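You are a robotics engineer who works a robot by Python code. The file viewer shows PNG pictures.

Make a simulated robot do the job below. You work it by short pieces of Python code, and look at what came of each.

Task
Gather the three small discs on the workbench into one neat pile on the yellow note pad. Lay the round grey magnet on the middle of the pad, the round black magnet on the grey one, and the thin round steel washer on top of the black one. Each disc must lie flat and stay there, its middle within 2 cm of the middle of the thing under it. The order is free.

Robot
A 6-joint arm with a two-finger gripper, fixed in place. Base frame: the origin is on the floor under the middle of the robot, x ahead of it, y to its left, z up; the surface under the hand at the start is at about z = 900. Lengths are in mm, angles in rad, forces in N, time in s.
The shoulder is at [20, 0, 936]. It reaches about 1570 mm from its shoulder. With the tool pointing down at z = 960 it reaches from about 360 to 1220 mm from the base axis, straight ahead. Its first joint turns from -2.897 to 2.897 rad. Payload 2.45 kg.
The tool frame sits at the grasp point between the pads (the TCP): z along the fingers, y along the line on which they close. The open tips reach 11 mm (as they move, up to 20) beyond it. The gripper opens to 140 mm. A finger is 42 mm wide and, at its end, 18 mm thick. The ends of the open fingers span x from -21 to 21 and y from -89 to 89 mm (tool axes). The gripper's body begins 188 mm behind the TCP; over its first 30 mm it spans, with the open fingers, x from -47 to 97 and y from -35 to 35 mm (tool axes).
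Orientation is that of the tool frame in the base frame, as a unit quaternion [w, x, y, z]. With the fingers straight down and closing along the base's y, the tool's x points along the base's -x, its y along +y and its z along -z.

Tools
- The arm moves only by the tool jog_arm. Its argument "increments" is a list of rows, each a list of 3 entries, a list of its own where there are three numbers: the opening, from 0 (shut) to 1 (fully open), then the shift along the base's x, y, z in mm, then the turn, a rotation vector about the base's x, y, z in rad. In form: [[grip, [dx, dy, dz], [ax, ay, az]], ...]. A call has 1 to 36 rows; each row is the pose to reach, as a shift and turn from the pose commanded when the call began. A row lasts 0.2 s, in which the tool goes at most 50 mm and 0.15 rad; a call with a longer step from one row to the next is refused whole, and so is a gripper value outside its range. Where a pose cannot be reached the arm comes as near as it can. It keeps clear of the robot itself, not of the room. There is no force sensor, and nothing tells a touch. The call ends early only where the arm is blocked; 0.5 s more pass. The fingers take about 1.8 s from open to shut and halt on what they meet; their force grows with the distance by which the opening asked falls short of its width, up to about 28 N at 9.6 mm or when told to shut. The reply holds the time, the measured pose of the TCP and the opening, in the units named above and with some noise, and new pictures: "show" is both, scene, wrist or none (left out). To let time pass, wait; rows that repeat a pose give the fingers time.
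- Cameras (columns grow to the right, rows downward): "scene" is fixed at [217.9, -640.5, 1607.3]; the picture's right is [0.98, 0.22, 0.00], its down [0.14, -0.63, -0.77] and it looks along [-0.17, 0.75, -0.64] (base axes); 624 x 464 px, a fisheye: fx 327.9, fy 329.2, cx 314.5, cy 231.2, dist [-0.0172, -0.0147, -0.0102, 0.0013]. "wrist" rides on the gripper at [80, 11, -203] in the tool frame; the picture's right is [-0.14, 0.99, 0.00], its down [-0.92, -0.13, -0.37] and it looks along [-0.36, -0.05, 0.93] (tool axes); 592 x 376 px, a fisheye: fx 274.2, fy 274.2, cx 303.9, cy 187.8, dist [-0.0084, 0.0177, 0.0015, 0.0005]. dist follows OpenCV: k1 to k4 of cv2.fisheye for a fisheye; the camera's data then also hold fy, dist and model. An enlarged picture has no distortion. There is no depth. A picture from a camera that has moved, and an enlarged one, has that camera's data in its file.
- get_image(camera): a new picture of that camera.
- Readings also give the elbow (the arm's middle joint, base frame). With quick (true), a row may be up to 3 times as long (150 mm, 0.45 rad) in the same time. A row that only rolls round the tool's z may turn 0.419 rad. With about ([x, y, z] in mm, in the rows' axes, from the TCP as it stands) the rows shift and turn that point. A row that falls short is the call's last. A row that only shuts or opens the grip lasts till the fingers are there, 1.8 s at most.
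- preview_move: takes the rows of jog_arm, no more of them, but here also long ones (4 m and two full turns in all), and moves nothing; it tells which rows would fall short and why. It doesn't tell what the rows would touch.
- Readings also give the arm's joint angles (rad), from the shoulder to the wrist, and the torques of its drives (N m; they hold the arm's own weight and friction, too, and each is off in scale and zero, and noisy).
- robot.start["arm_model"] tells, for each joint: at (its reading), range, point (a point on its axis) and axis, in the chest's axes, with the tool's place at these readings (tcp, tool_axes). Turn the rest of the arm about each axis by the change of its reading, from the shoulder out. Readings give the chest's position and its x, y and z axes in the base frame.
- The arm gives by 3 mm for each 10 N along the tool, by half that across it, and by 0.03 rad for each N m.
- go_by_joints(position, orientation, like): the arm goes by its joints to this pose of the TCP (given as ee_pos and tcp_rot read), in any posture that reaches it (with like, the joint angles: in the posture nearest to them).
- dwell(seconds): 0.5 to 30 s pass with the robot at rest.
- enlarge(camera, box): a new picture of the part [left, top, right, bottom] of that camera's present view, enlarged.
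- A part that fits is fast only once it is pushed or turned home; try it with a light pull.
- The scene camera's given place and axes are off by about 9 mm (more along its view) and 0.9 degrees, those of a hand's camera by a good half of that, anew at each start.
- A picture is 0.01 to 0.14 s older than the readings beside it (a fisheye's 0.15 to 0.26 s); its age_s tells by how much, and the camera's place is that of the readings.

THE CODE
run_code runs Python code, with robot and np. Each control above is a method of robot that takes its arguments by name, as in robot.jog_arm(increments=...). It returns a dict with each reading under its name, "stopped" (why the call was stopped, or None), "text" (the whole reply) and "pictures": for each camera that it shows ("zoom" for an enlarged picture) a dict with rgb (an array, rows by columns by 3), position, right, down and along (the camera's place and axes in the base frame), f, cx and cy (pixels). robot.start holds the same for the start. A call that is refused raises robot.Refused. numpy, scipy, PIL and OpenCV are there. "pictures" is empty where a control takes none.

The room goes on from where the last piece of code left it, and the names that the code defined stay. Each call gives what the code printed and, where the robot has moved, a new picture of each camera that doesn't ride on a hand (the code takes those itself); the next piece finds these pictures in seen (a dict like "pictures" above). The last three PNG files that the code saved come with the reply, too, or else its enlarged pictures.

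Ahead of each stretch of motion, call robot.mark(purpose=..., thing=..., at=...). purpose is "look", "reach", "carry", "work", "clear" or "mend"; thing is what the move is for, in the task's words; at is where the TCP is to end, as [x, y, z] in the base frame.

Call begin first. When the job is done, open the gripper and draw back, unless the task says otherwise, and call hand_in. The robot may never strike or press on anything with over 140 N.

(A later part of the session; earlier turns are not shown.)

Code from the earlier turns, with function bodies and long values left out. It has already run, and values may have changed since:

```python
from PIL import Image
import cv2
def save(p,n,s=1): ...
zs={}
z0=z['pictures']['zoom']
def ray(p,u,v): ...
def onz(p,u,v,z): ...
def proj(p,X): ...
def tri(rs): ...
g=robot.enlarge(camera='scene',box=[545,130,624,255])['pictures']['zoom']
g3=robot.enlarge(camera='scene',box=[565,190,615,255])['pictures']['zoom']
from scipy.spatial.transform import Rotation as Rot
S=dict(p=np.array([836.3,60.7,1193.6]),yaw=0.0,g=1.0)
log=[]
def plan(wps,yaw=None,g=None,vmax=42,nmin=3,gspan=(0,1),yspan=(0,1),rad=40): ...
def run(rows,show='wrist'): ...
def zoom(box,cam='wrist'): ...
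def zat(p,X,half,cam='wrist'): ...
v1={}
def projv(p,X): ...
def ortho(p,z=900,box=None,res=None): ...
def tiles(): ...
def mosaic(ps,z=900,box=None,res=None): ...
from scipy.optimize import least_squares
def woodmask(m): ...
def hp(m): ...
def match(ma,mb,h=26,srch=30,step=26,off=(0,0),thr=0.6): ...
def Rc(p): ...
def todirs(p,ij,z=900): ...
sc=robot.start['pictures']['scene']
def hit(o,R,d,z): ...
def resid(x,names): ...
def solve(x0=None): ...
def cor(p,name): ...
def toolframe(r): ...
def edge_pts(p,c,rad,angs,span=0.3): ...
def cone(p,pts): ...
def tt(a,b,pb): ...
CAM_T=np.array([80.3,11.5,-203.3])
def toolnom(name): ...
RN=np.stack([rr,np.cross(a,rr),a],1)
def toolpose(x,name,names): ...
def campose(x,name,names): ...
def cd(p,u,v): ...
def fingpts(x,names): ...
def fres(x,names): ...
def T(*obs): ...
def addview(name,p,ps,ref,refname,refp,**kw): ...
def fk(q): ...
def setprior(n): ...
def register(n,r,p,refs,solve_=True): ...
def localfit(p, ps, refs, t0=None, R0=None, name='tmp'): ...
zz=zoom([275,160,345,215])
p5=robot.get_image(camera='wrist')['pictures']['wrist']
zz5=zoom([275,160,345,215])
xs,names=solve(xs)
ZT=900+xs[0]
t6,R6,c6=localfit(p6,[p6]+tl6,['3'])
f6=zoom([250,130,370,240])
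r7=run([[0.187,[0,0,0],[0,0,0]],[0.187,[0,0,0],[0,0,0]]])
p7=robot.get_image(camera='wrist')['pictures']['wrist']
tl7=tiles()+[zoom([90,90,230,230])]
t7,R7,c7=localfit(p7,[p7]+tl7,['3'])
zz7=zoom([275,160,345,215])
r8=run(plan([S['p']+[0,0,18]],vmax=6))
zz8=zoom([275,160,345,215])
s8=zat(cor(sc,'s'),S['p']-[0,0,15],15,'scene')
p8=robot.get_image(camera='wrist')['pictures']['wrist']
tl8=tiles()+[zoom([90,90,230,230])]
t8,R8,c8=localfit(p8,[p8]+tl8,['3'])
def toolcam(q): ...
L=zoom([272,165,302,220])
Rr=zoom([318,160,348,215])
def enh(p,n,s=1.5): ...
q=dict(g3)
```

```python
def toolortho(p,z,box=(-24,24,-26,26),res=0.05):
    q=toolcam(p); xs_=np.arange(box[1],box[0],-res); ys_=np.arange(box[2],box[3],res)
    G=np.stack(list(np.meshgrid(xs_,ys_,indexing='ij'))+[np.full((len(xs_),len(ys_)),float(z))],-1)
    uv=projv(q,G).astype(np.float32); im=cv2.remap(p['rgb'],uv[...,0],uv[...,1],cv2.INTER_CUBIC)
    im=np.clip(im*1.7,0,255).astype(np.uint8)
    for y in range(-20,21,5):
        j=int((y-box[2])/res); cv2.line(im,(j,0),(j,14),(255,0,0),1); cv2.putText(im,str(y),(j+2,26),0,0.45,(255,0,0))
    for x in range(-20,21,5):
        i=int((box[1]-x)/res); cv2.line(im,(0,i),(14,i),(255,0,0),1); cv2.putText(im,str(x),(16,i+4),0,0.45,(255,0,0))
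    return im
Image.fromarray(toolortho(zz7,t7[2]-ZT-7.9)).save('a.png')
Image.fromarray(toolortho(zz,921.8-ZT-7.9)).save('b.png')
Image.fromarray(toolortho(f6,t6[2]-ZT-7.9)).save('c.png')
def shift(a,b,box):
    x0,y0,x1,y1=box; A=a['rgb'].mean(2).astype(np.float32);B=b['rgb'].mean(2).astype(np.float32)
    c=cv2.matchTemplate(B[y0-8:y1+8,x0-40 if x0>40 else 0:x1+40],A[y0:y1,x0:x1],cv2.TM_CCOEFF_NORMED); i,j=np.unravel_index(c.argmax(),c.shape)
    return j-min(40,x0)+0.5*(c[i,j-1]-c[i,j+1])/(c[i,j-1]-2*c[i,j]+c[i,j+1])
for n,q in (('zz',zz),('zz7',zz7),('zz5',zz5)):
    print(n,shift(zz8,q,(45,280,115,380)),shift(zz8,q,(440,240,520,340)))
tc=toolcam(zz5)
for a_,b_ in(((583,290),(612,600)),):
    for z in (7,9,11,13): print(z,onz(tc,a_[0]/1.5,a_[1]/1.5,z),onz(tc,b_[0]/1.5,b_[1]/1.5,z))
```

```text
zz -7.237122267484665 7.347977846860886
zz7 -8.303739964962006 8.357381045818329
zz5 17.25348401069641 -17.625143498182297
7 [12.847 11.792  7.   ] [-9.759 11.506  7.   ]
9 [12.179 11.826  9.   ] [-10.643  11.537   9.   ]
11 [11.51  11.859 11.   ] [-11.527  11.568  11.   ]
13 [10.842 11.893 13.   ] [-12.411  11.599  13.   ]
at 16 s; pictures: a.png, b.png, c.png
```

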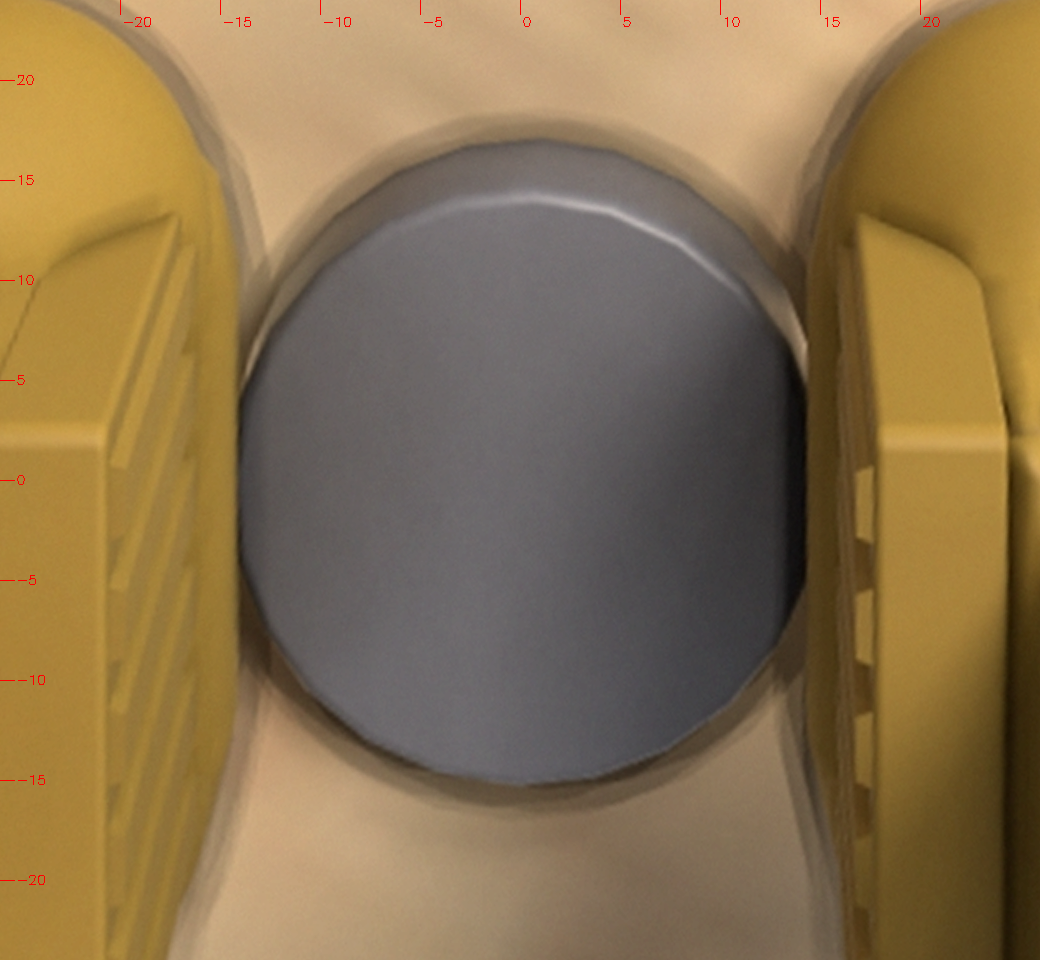

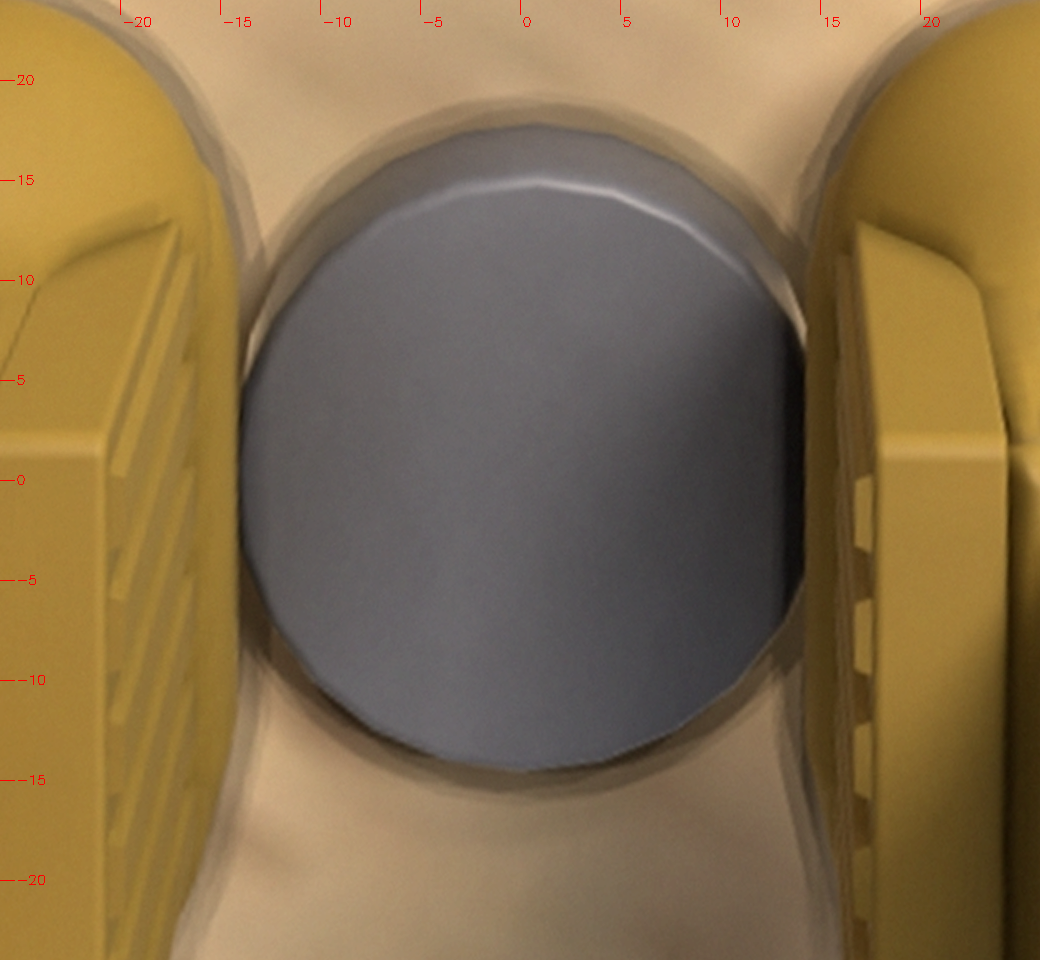

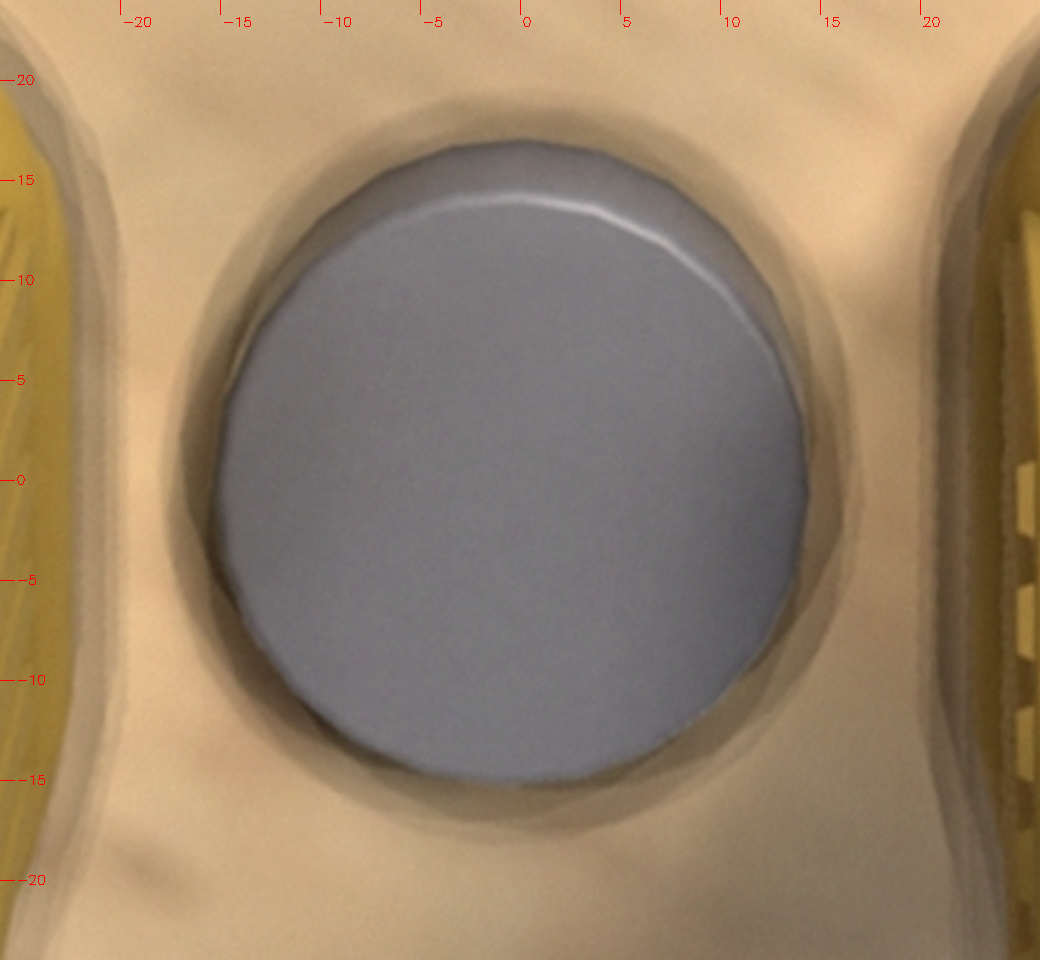

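```python
RD=np.diag([-1,1,-1.])
def Rof(h,b): return Rot.from_rotvec([0,0,h]).as_matrix()@Rot.from_rotvec([0,-b,0]).as_matrix()@RD
CT=np.array([11.75,0,11.])
S['b']=0.0
def Cnow(): return S['p']+Rof(S['yaw'],S['b'])@CT
def plan2(wps,h=None,b=None,g=None,vmax=40,wmax=0.12,nmin=3,gspan=(0,1),rspan=(0,1),rad=25,lw=0):
    P=[Cnow()]+[np.array(w,float) for w in wps]; pts=[P[0]]
    for i in range(1,len(P)-1):
        a,m,c=P[i-1],P[i],P[i+1]
        r1=min(rad,np.linalg.norm(m-a)*(0.5 if i>1 else 0.7)); r2=min(rad,np.linalg.norm(c-m)*(0.5 if i<len(P)-2 else 0.7))
        s=m+(a-m)/np.linalg.norm(a-m)*r1; e=m+(c-m)/np.linalg.norm(c-m)*r2
        for t in np.linspace(0,1,15): pts.append((1-t)**2*s+2*t*(1-t)*m+t*t*e)
    pts.append(P[-1]); pts=np.array(pts); L=np.r_[0,np.cumsum(np.linalg.norm(np.diff(pts,axis=0),axis=1))]
    h1=S['yaw'] if h is None else h; b1=S['b'] if b is None else b; g1=S['g'] if g is None else g
    R0=Rof(S['yaw'],S['b'])
    for n in range(nmin,37):
        t=np.arange(n+1)/n
        v=np.minimum(1,np.minimum(np.arange(n)+0.6,n-np.arange(n)-0.5)/min(3.5,n/2)); s=np.r_[0,np.cumsum(v)]/v.sum()
        u=np.clip((s-rspan[0])/(rspan[1]-rspan[0]),0,1); u=0.5*u+0.5*(3*u*u-2*u**3)
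        Rs=[Rof(S['yaw']+(h1-S['yaw'])*k,S['b']+(b1-S['b'])*k) for k in u]
        Q=np.array([[np.interp(k*L[-1],L,pts[:,j]) for j in range(3)] for k in s])-np.array([R@CT for R in Rs])
        dw=max(Rot.from_matrix(Rs[k+1]@Rs[k].T).magnitude() for k in range(n))
        if np.linalg.norm(np.diff(Q,axis=0),axis=1).max()<=vmax and dw<=wmax: break
    gs=np.clip((t-gspan[0])/(gspan[1]-gspan[0]),0,1)
    rows=[[float(S['g']+(g1-S['g'])*gs[k]),[float(x) for x in Q[k]-S['p']],[float(x) for x in Rot.from_matrix(Rs[k]@R0.T).as_rotvec()]] for k in range(1,n+1)]
    return rows,h1,b1
def run2(pl,show='wrist'):
    rows,h1,b1=pl
    r=robot.jog_arm(increments=rows,show=show)
    S['p']=S['p']+np.array(rows[-1][1]);S['yaw']=h1;S['b']=b1;S['g']=rows[-1][0]
    log.append((dict(S),r)); t,R=toolframe(r)
    print('n',len(rows),'cmd',S['p'],'C',Cnow(),'| ee',r['ee_pos'],'fk',fk(r['joint angles'])[0],'rot err',1000*Rot.from_matrix(R@Rof(h1,b1).T).as_rotvec(),'gap',r['finger_gap'],'stopped',r['stopped'],'t',r['t'])
    print('  q',r['joint angles'],'tau',r['joint torques'])
    return r
def tcp_of(C,h,b): return [float(x) for x in np.array(C)-Rof(h,b)@CT]
def prev(poses):
    R0=Rof(S['yaw'],S['b'])
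    rows=[[0.3,[float(x) for x in np.array(tcp_of(C,h,b))-S['p']],[float(x) for x in Rot.from_matrix(Rof(h,b)@R0.T).as_rotvec()]] for C,h,b in poses]
    return robot.preview_move(increments=rows)['text']
B=1.0
print(prev([([743,439,930],-0.2,B),([743,439,909],-0.2,B),([743,439,950],-0.2,B),([565,401,950],-0.2,B),([565,401,919],-0.2,B),([565,401,960],-0.2,B),([643,720,960],0.2,B),([643,720,909],0.2,B)]))
def ik(C,h,b,q0):
    tt_=np.array(tcp_of(C,h,b));Rt=Rof(h,b);idx=[0,1,3,4,5,6]
    def f(y):
        q=np.zeros(7);q[idx]=y;t,R=fk(q);return np.r_[t-tt_,300*Rot.from_matrix(R@Rt.T).as_rotvec()]
    s=least_squares(f,np.array(q0)[idx]);q=np.zeros(7);q[idx]=s.x;return q
q=r8['joint angles']
for k in np.linspace(0,1,6): q=ik([743,439,930],0.55-0.75*k,B*k,q); print(q)
for C,h in(([565,401,919],-0.2),([565,401,919],0.0),([643,720,909],0.2)): print(ik(C,h,B,q))
print('camera at pick',np.array(tcp_of([743,439,909],-0.2,B))+Rof(-0.2,B)@[97,0,-188])
print('scale top',T((zs['wb'],'0',238,172),(zs['a'],'s',47,434)))
```

```text
every row is in reach
[-0.546  0.495  0.     1.67   0.     0.976 -0.004]
[-0.556  0.419  0.     1.813 -0.047  0.713  0.188]
[-0.592  0.364  0.     1.944 -0.291  0.472  0.578]
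[-0.656  0.342  0.     2.049 -0.953  0.374  1.393]
[-0.739  0.362  0.     2.118 -1.514  0.535  2.117]
[-0.824  0.425  0.     2.142 -1.672  0.807  2.443]
[-1.022  0.312  0.     2.4   -1.617  0.913  2.624]
[-0.973  0.268  0.     2.484 -1.894  0.823  2.7  ]
[-1.079  0.529  0.     1.988 -1.754  0.72   2.39 ]
camera at pick [533.743 481.419 944.785]
scale top (array([423.174, 495.487, 920.106]), array([0.45, 0.45]), np.float64(19.74))
at 16 s; pictures: scene
```

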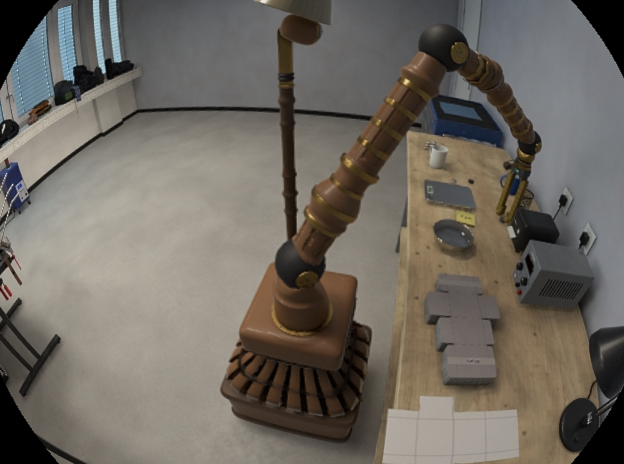

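```python
t,R=toolpose(xs,'0',names); gc=cor(g,'s'); im=np.array(Image.fromarray(g['rgb']).resize((1248,1248),Image.LANCZOS))
for x in (80,97,110):
    for zz_ in (-188,-203,-218,-235):
        u=proj(gc,t+R@np.array([x,11,zz_]))*2; cv2.circle(im,tuple(np.int32(u)),2,(255,0,0) if x==97 else (0,255,0),-1)
for zz_ in (-220,-250,-280,-320):
    for x in (0,50,70):
        u=proj(gc,t+R@np.array([x,0,zz_]))*2; cv2.circle(im,tuple(np.int32(u)),2,(0,255,255),-1)
Image.fromarray(np.clip(im[:700,400:]*1.5,0,255).astype(np.uint8)).save('a.png')
```

```text
at 16 s; pictures: a.png
```

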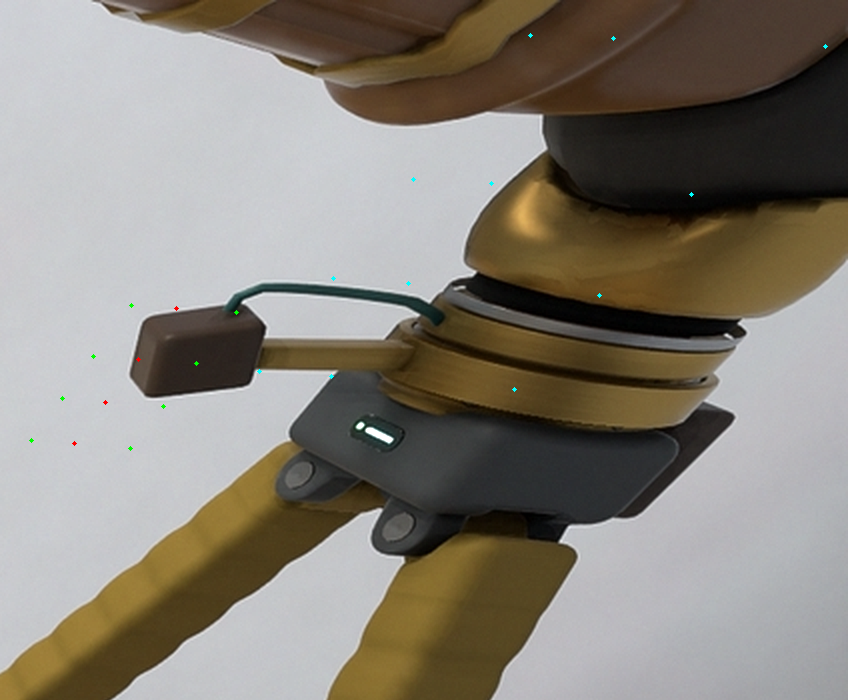

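```python
B=1.05; H=-0.2
gq=np.array([739.5,439.9]); hd=np.array([np.cos(H),np.sin(H)])
Cg=np.r_[gq+4*hd,909.3]
pl=plan2([[Cg[0]-4,Cg[1],945],[Cg[0],Cg[1],935],Cg],h=H,b=B,g=0.32,gspan=(0,0.3),rspan=(0.0,0.75),wmax=0.13,rad=10)
print(len(pl[0]),robot.preview_move(increments=pl[0])['text'])
robot.mark(purpose='mend',thing='round grey magnet',at=tcp_of(Cg,H,B))
r9=run2(pl)
p9=robot.get_image(camera='wrist')['pictures']['wrist']; save(p9,'a.png',1.5)
zz9=zoom([265,150,355,225]); save(zz9,'b.png',1.5)
s9=zat(cor(sc,'s'),Cg,15,'scene'); save(s9,'c.png',1.5)
```

```text
20 every row is in reach
n 20 cmd [739.799 439.839 924.966] C [743.42  439.105 909.3  ] | ee [740.5, 440.0, 924.6] fk [740.15  441.184 924.547] rot err [-0.372 -0.47   0.735] gap 44.7 stopped None t 19.9
  q [-0.836, 0.466, 0.0, 2.164, -1.759, 0.862, 2.553] tau [7.42, -67.3, 0.62, -17.09, -0.31, 0.54, -0.08]
at 20 s; pictures: scene, a.png, b.png, c.png
```

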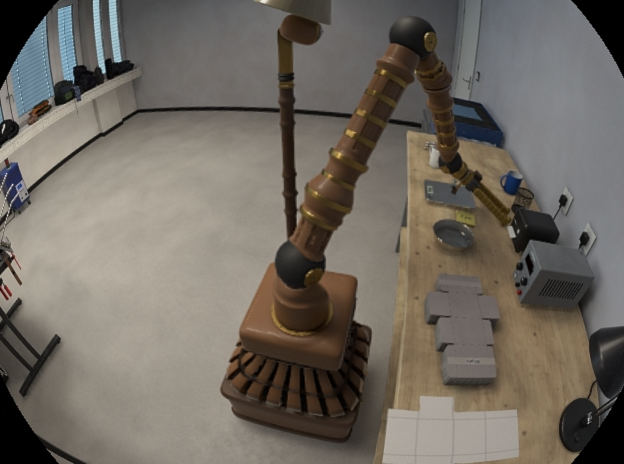

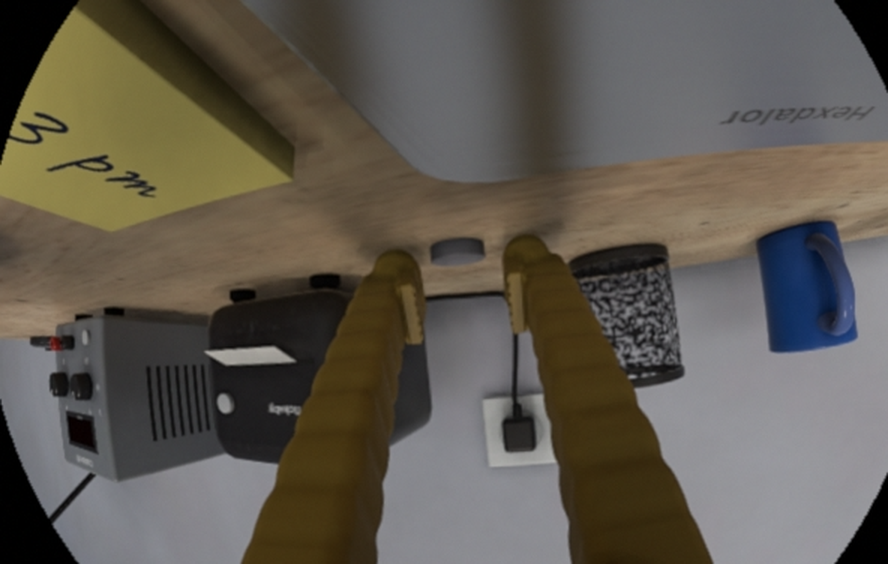

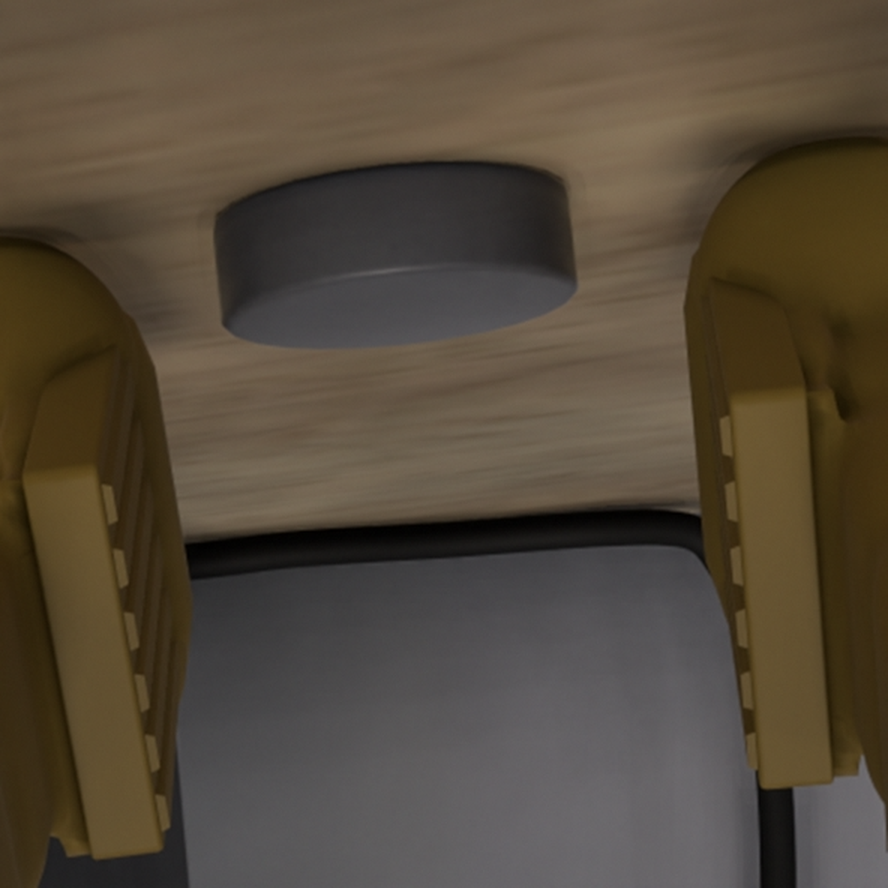

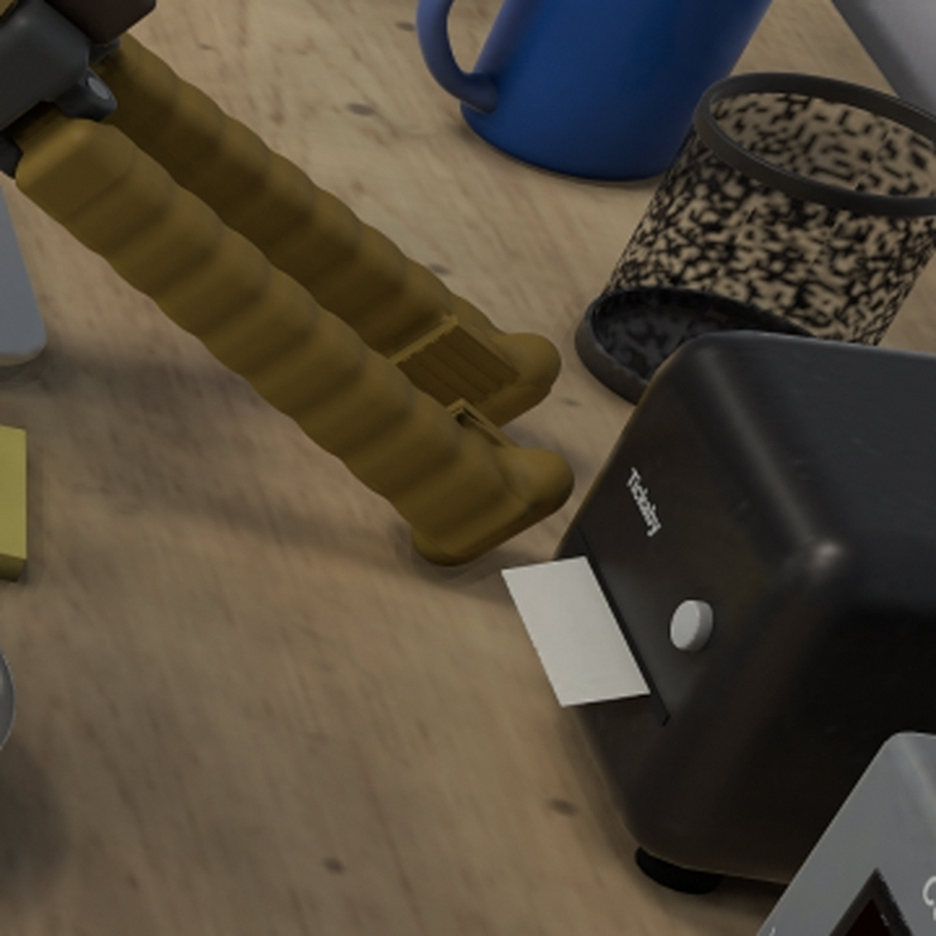

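```python
def discfit(p,c0,up,r=14.7,th=7.9,name='a.png',pts=None):
    # overlay a disc (top centre c0, tool frame) on a wrist zoom
    q=toolcam(p); im=np.array(Image.fromarray(np.clip(p['rgb']*1.6,0,255).astype(np.uint8)).resize((1184,1184),Image.BICUBIC))
    e1=np.array([0,1.,0]); e2=np.cross(up,e1); a=np.linspace(0,2*np.pi,60)
    for dz in (0,-th):
        P=c0+dz*up+r*(np.cos(a)[:,None]*e1+np.sin(a)[:,None]*e2)
        for u in projv(q,P)*2+0.5: cv2.circle(im,tuple(np.int32(np.round(u))),1,(255,0,0),-1)
    return im,q
def disc_from(p,Lp,Rp,dia):
    q=toolcam(p); o,d1=ray(q,*Lp);_,d2=ray(q,*Rp); ang=np.arccos(d1@d2); d=(d1+d2)/np.linalg.norm(d1+d2)
    return o+d*(dia/2)/np.sin(ang/2)
up=Rof(H,B).T@[0,0,1]; fw=Rof(H,B).T@np.r_[hd,0]
c=disc_from(zz9,(221/1.5,326/1.5),(578/1.5,285/1.5),29.4)
print(c,'above sphere centre',(c-CT)@up,'ahead',(c-CT)@fw)
# with the depth taken from the robot's pose instead
o,d=ray(toolcam(zz9),399.5/1.5,305.5/1.5); c2=o+d*(-4-(o-CT)@fw)/(d@fw); print(c2,(c2-CT)@up)
im,q=discfit(zz9,c2,up)
for sy in(-1,1):
    for P,col in (([11.75,sy*22.4,11],(0,255,0)),([15.85,sy*22.4,11],(0,255,255)),([15.85,sy*22.4,7],(0,255,255))):
        cv2.circle(im,tuple(np.int32(proj(q,P)*2)),3,col,-1)
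Image.fromarray(im).save('a.png')
```

```text
[16.123 -0.721  5.535] above sphere centre -1.0739965372116944 ahead -6.916147482939592
[15.212 -0.832  8.374] -1.6965671779588012
at 20 s; pictures: a.png
```

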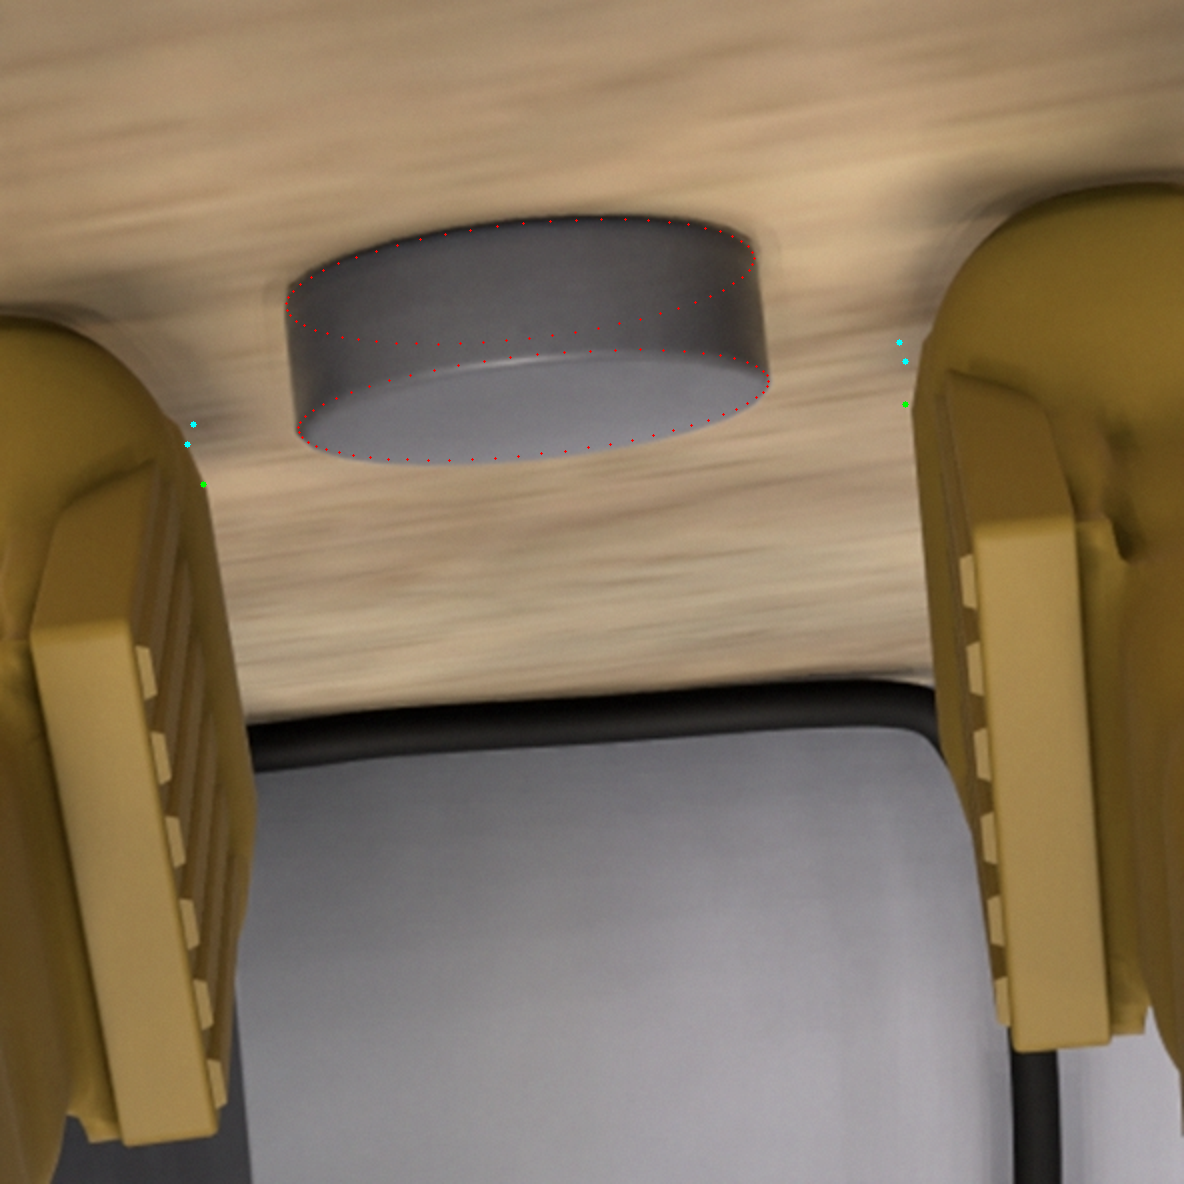

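```python
d=[float(-0.8*hd[0]),float(-0.8*hd[1]),-0.9]
robot.mark(purpose='mend',thing='round grey magnet',at=[float(x) for x in S['p']+d])
r10=run2(([[0.28,d,[0,0,0]],[0.172,d,[0,0,0]],[0.172,d,[0,0,0]]],H,B))
zz10=zoom([265,150,355,225]); save(zz10,'b.png',1.5)
```

```text
n 3 cmd [739.015 439.998 924.066] C [742.636 439.264 908.4  ] | ee [739.2, 441.3, 925.0] fk [739.34  440.288 925.26 ] rot err [ 1.349 -0.642  1.733] gap 28.6 stopped None t 21.0
  q [-0.836, 0.464, 0.0, 2.166, -1.759, 0.862, 2.555] tau [8.1, -62.38, 0.63, -15.4, 0.19, -0.5, -0.12]
at 21 s; pictures: scene, b.png
```

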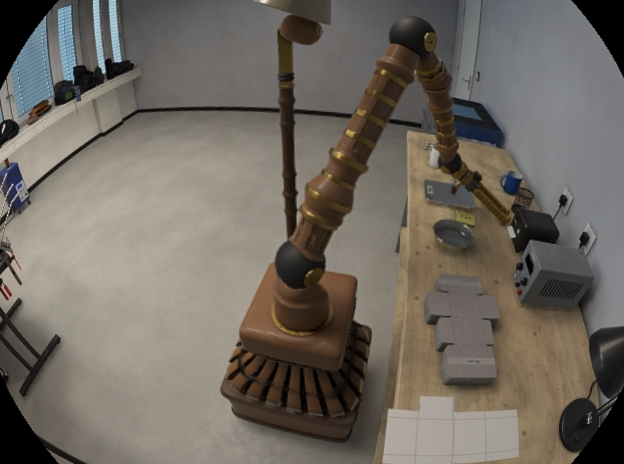

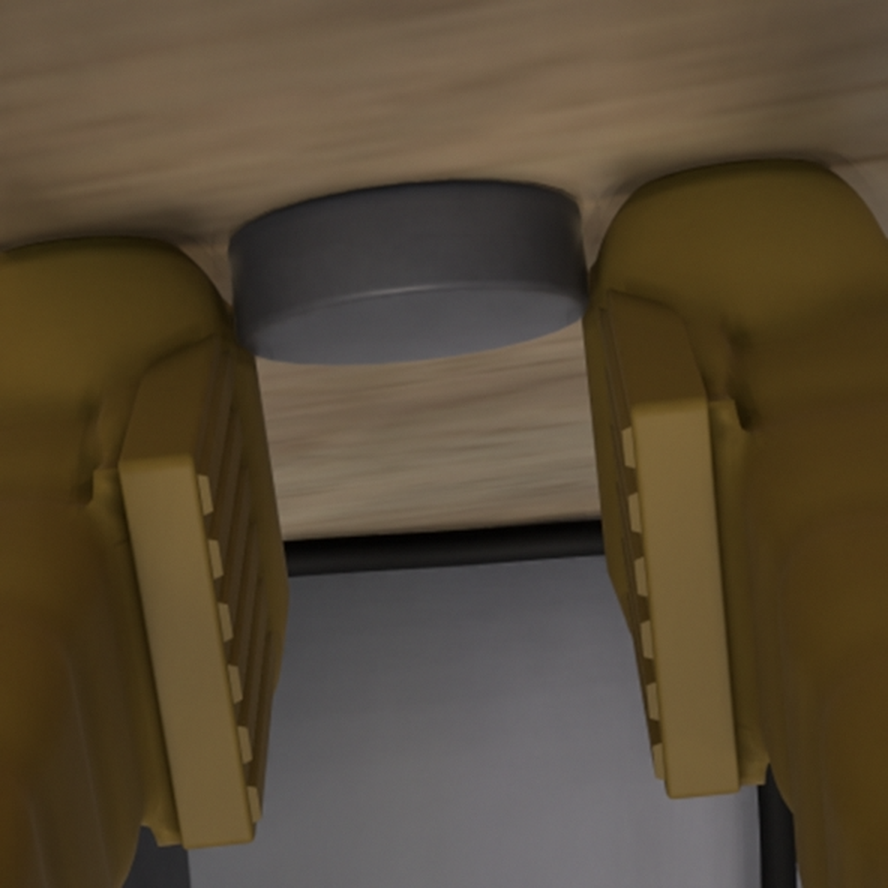

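```python
robot.mark(purpose='carry',thing='round grey magnet',at=tcp_of([566,401,919.5],H,B))
r11=run2(plan2([Cnow()+[0,0,22]],vmax=9))
zz11=zoom([265,150,355,225]); save(zz11,'b.png',1.5)
```

```text
n 4 cmd [739.015 439.998 946.066] C [742.636 439.264 930.4  ] | ee [739.6, 440.3, 945.8] fk [739.062 440.21  946.733] rot err [-1.37  -0.37   2.457] gap 28.6 stopped None t 22.1
  q [-0.836, 0.436, 0.0, 2.157, -1.728, 0.855, 2.505] tau [6.84, -64.78, 0.75, -18.46, -0.46, 0.59, -0.03]
at 22 s; pictures: scene, b.png
```

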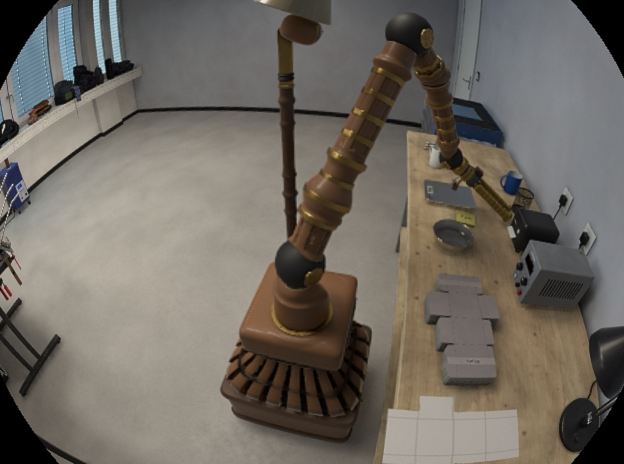

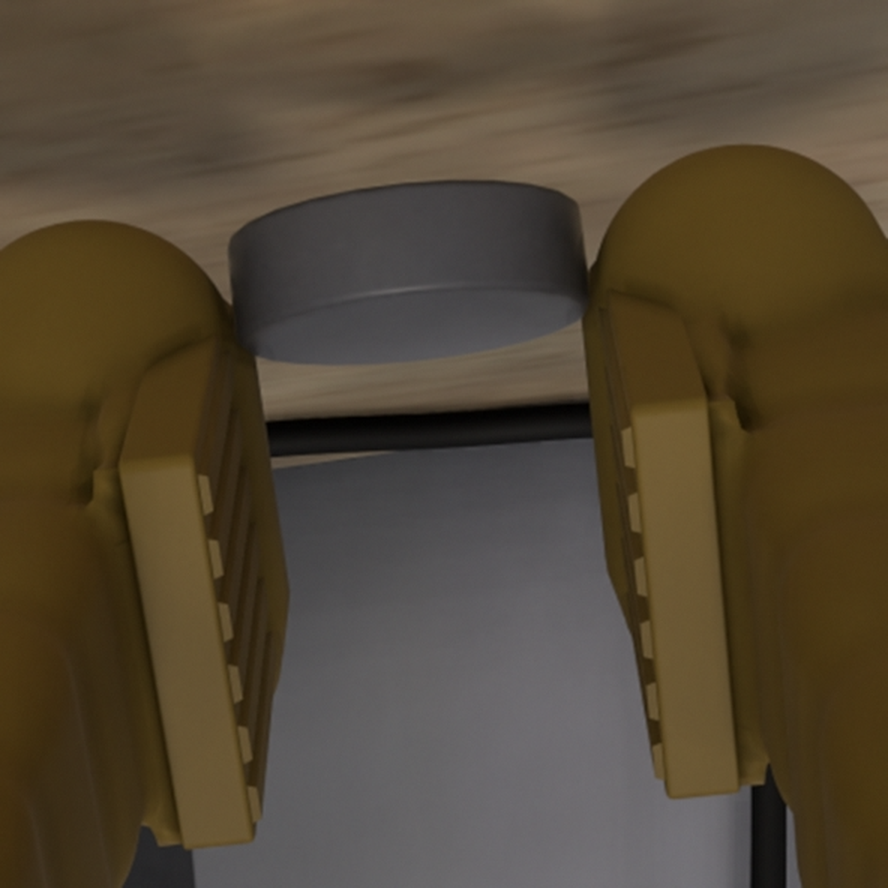

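```python
P1=T((zs['wc'],'0',110,230),(v1['pad'],'1',62,81),(zs['b'],'s',243,396))
P2=T((zs['wc'],'0',321,237),(v1['pad'],'1',345,299),(zs['b'],'s',243,318))
P3=T((zs['wb'],'0',122,388),(zs['b'],'s',97,289),(p5,'5',607/1.5,6/1.5))
P4=onz(cor(zs['wb'],'0'),34,387,ZT+10)
print(P1,P2,P3,P4); padc=(P1[0]+P2[0]+P3[0]+P4)/4; print(padc)
assert np.linalg.norm(padc[:2]-[564,402])<6
Cp=np.r_[padc[:2]+4.2*hd,919.0]
robot.mark(purpose='carry',thing='round grey magnet',at=tcp_of(Cp,H,B))
r12=run2(plan2([[700,430,946],[Cp[0],Cp[1],946],Cp],vmax=30,rad=18))
p12=robot.get_image(camera='wrist')['pictures']['wrist']; save(p12,'a.png',1.5)
zz12=zoom([265,150,355,225]); save(zz12,'b.png',1.5)
s12=zat(cor(sc,'s'),Cp,15,'scene'); save(s12,'c.png',1.5)
```

```text
(array([595.002, 357.891, 910.392]), array([0.36, 0.33, 0.02]), np.float64(10.03)) (array([606.766, 432.545, 910.264]), array([0.26, 0.28, 0.22]), np.float64(9.9)) (array([531.977, 443.639, 909.526]), array([0.72, 0.3 , 0.49]), np.float64(9.16)) [521.263 367.776 910.363]
[563.752 400.463 910.136]
n 11 cmd [564.247 400.362 934.666] C [567.868 399.628 919.   ] | ee [563.2, 401.2, 934.8] fk [563.614 400.785 934.205] rot err [ 1.349 -0.642  1.733] gap 28.6 stopped None t 24.8
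  q [-1.033, 0.332, 0.0, 2.412, -1.658, 0.963, 2.679] tau [7.67, -52.0, 1.18, -14.23, -0.3, 0.7, 0.0]
at 25 s; pictures: scene, a.png, b.png, c.png
```

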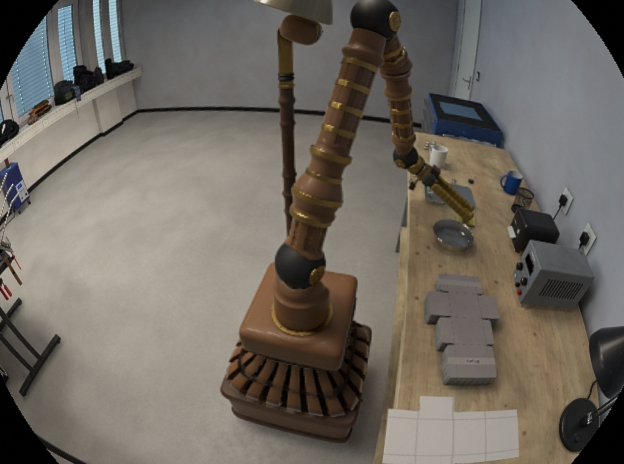

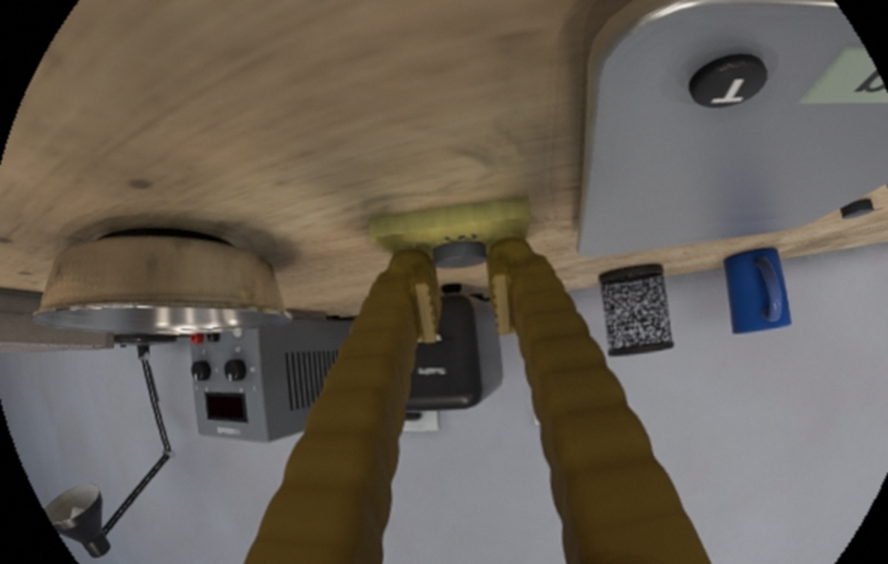

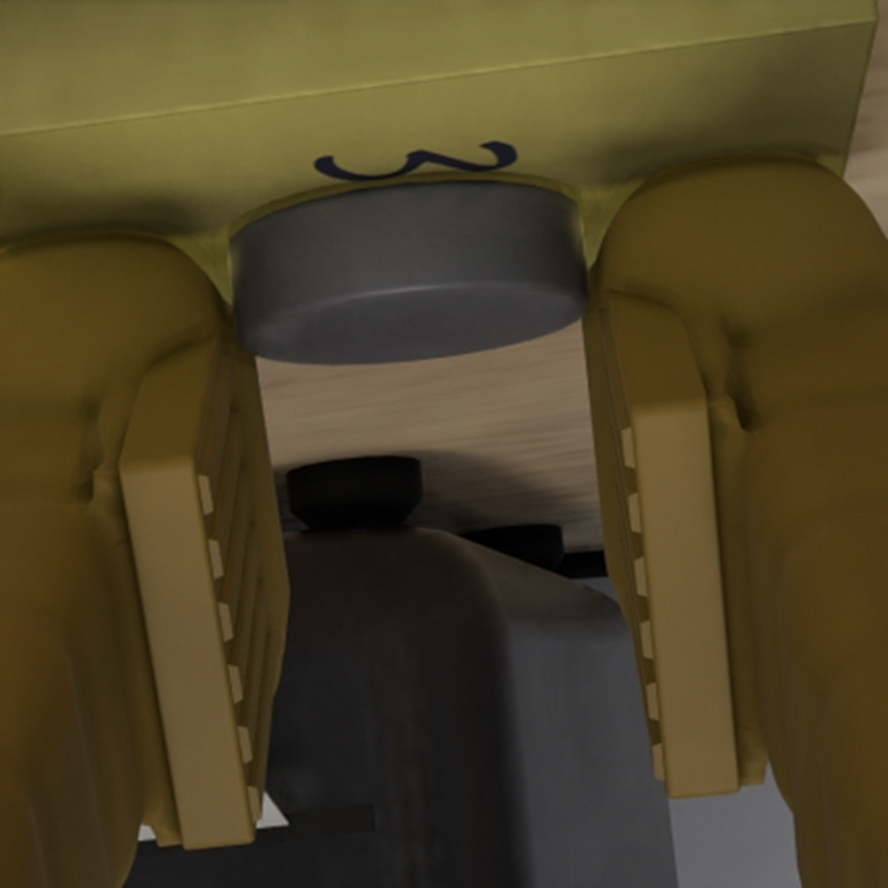

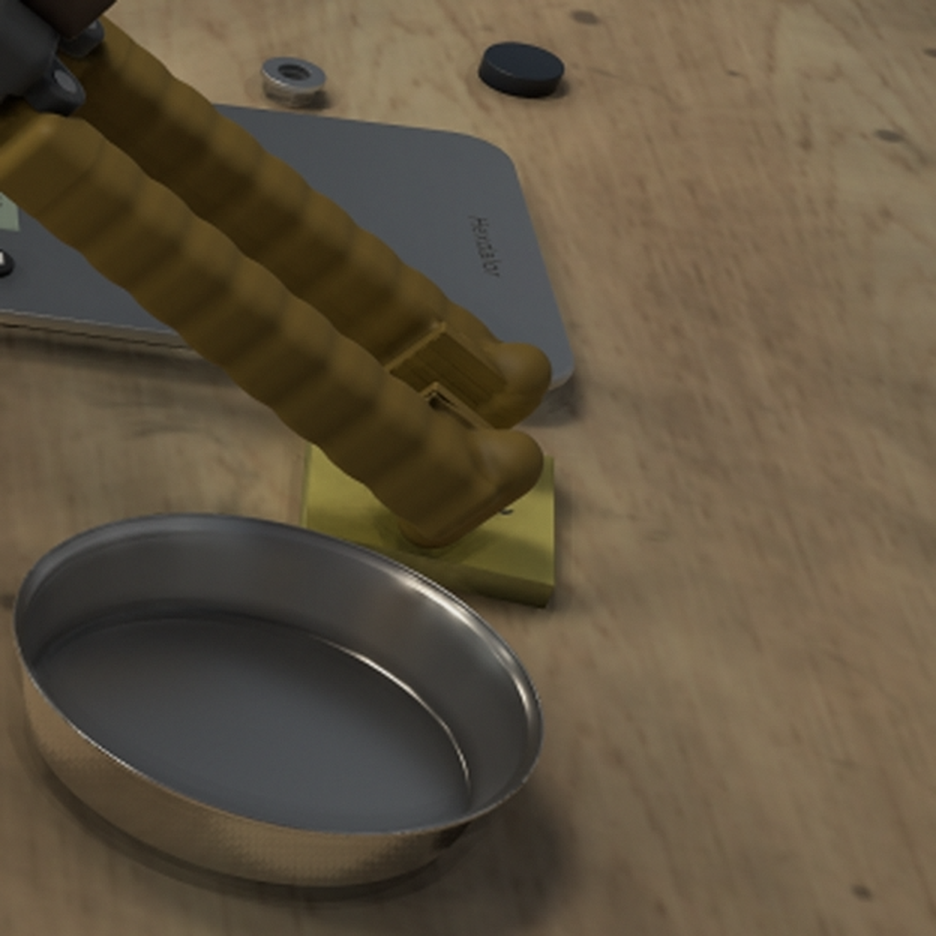

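```python
bk=T((zs['wb'],'0',395,496),(v1['bw'],'1',198,462),(zs['a'],'s',404,303)); print(bk, onz(cor(s12,'s'),522/1.5,62/1.5,ZT+7.7))
print('mug',onz(cor(z0,'s'),97,243,ZT), 'washer',T((zs['wb'],'0',405,368),(v1['w'],'1',442/1.5,466/1.5),(zs['a'],'s',251,311)))
bkd=np.linalg.norm(onz(cor(zs['a'],'s'),375,301,ZT+7.7)-onz(cor(zs['a'],'s'),432,304,ZT+7.7)); print('black dia',bkd)
H2=0.2; hd2=np.array([np.cos(H2),np.sin(H2)]); Cb=np.r_[bk[0][:2]+4*hd2,909.3]
robot.mark(purpose='clear',thing='round grey magnet',at=[float(x) for x in S['p']+[0,0,35]])
r13=run2(([[0.32,[0,0,0],[0,0,0]]],H,B),show='none')
pl=plan2([Cnow()+[0,0,45],[Cb[0],Cb[1],964],Cb],h=H2,rspan=(0.1,0.85),vmax=42,rad=25)
print(robot.preview_move(increments=pl[0])['text'])
robot.mark(purpose='reach',thing='round black magnet',at=tcp_of(Cb,H2,B))
r14=run2(pl)
p14=robot.get_image(camera='wrist')['pictures']['wrist']; save(p14,'a.png',1.5)
zz14=zoom([265,150,355,225]); save(zz14,'b.png',1.5)
s14=zat(cor(sc,'s'),padc,12,'scene'); save(s14,'c.png',1.5)
```

```text
(array([640.535, 715.556, 907.866]), array([0.42, 0.72, 0.39]), np.float64(7.5)) [640.579 715.139 908.063]
mug [483.519 843.967 900.363] washer (array([549.669, 680.492, 909.955]), array([0.16, 0.47, 0.57]), np.float64(9.59))
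black dia 32.87262042392523
n 1 cmd [564.247 400.362 934.666] C [567.868 399.628 919.   ] | ee [563.3, 401.3, 934.8] fk [563.614 400.785 934.205] rot err [-0.372 -0.47   0.735] gap 44.7 stopped None t 25.5
  q [-1.033, 0.332, 0.0, 2.412, -1.658, 0.963, 2.679] tau [7.24, -50.68, 0.74, -14.03, -0.21, 0.55, -0.11]
every row is in reach
n 13 cmd [640.834 715.617 924.966] C [644.455 716.351 909.3  ] | ee [641.0, 716.3, 923.8] fk [640.19  717.189 924.438] rot err [-0.798  1.153  1.087] gap 44.7 stopped None t 28.5
  q [-1.086, 0.538, 0.0, 2.009, -1.827, 0.766, 2.466] tau [6.92, -77.2, 0.74, -18.13, -0.09, 0.1, 0.04]
at 28 s; pictures: scene, a.png, b.png, c.png
```

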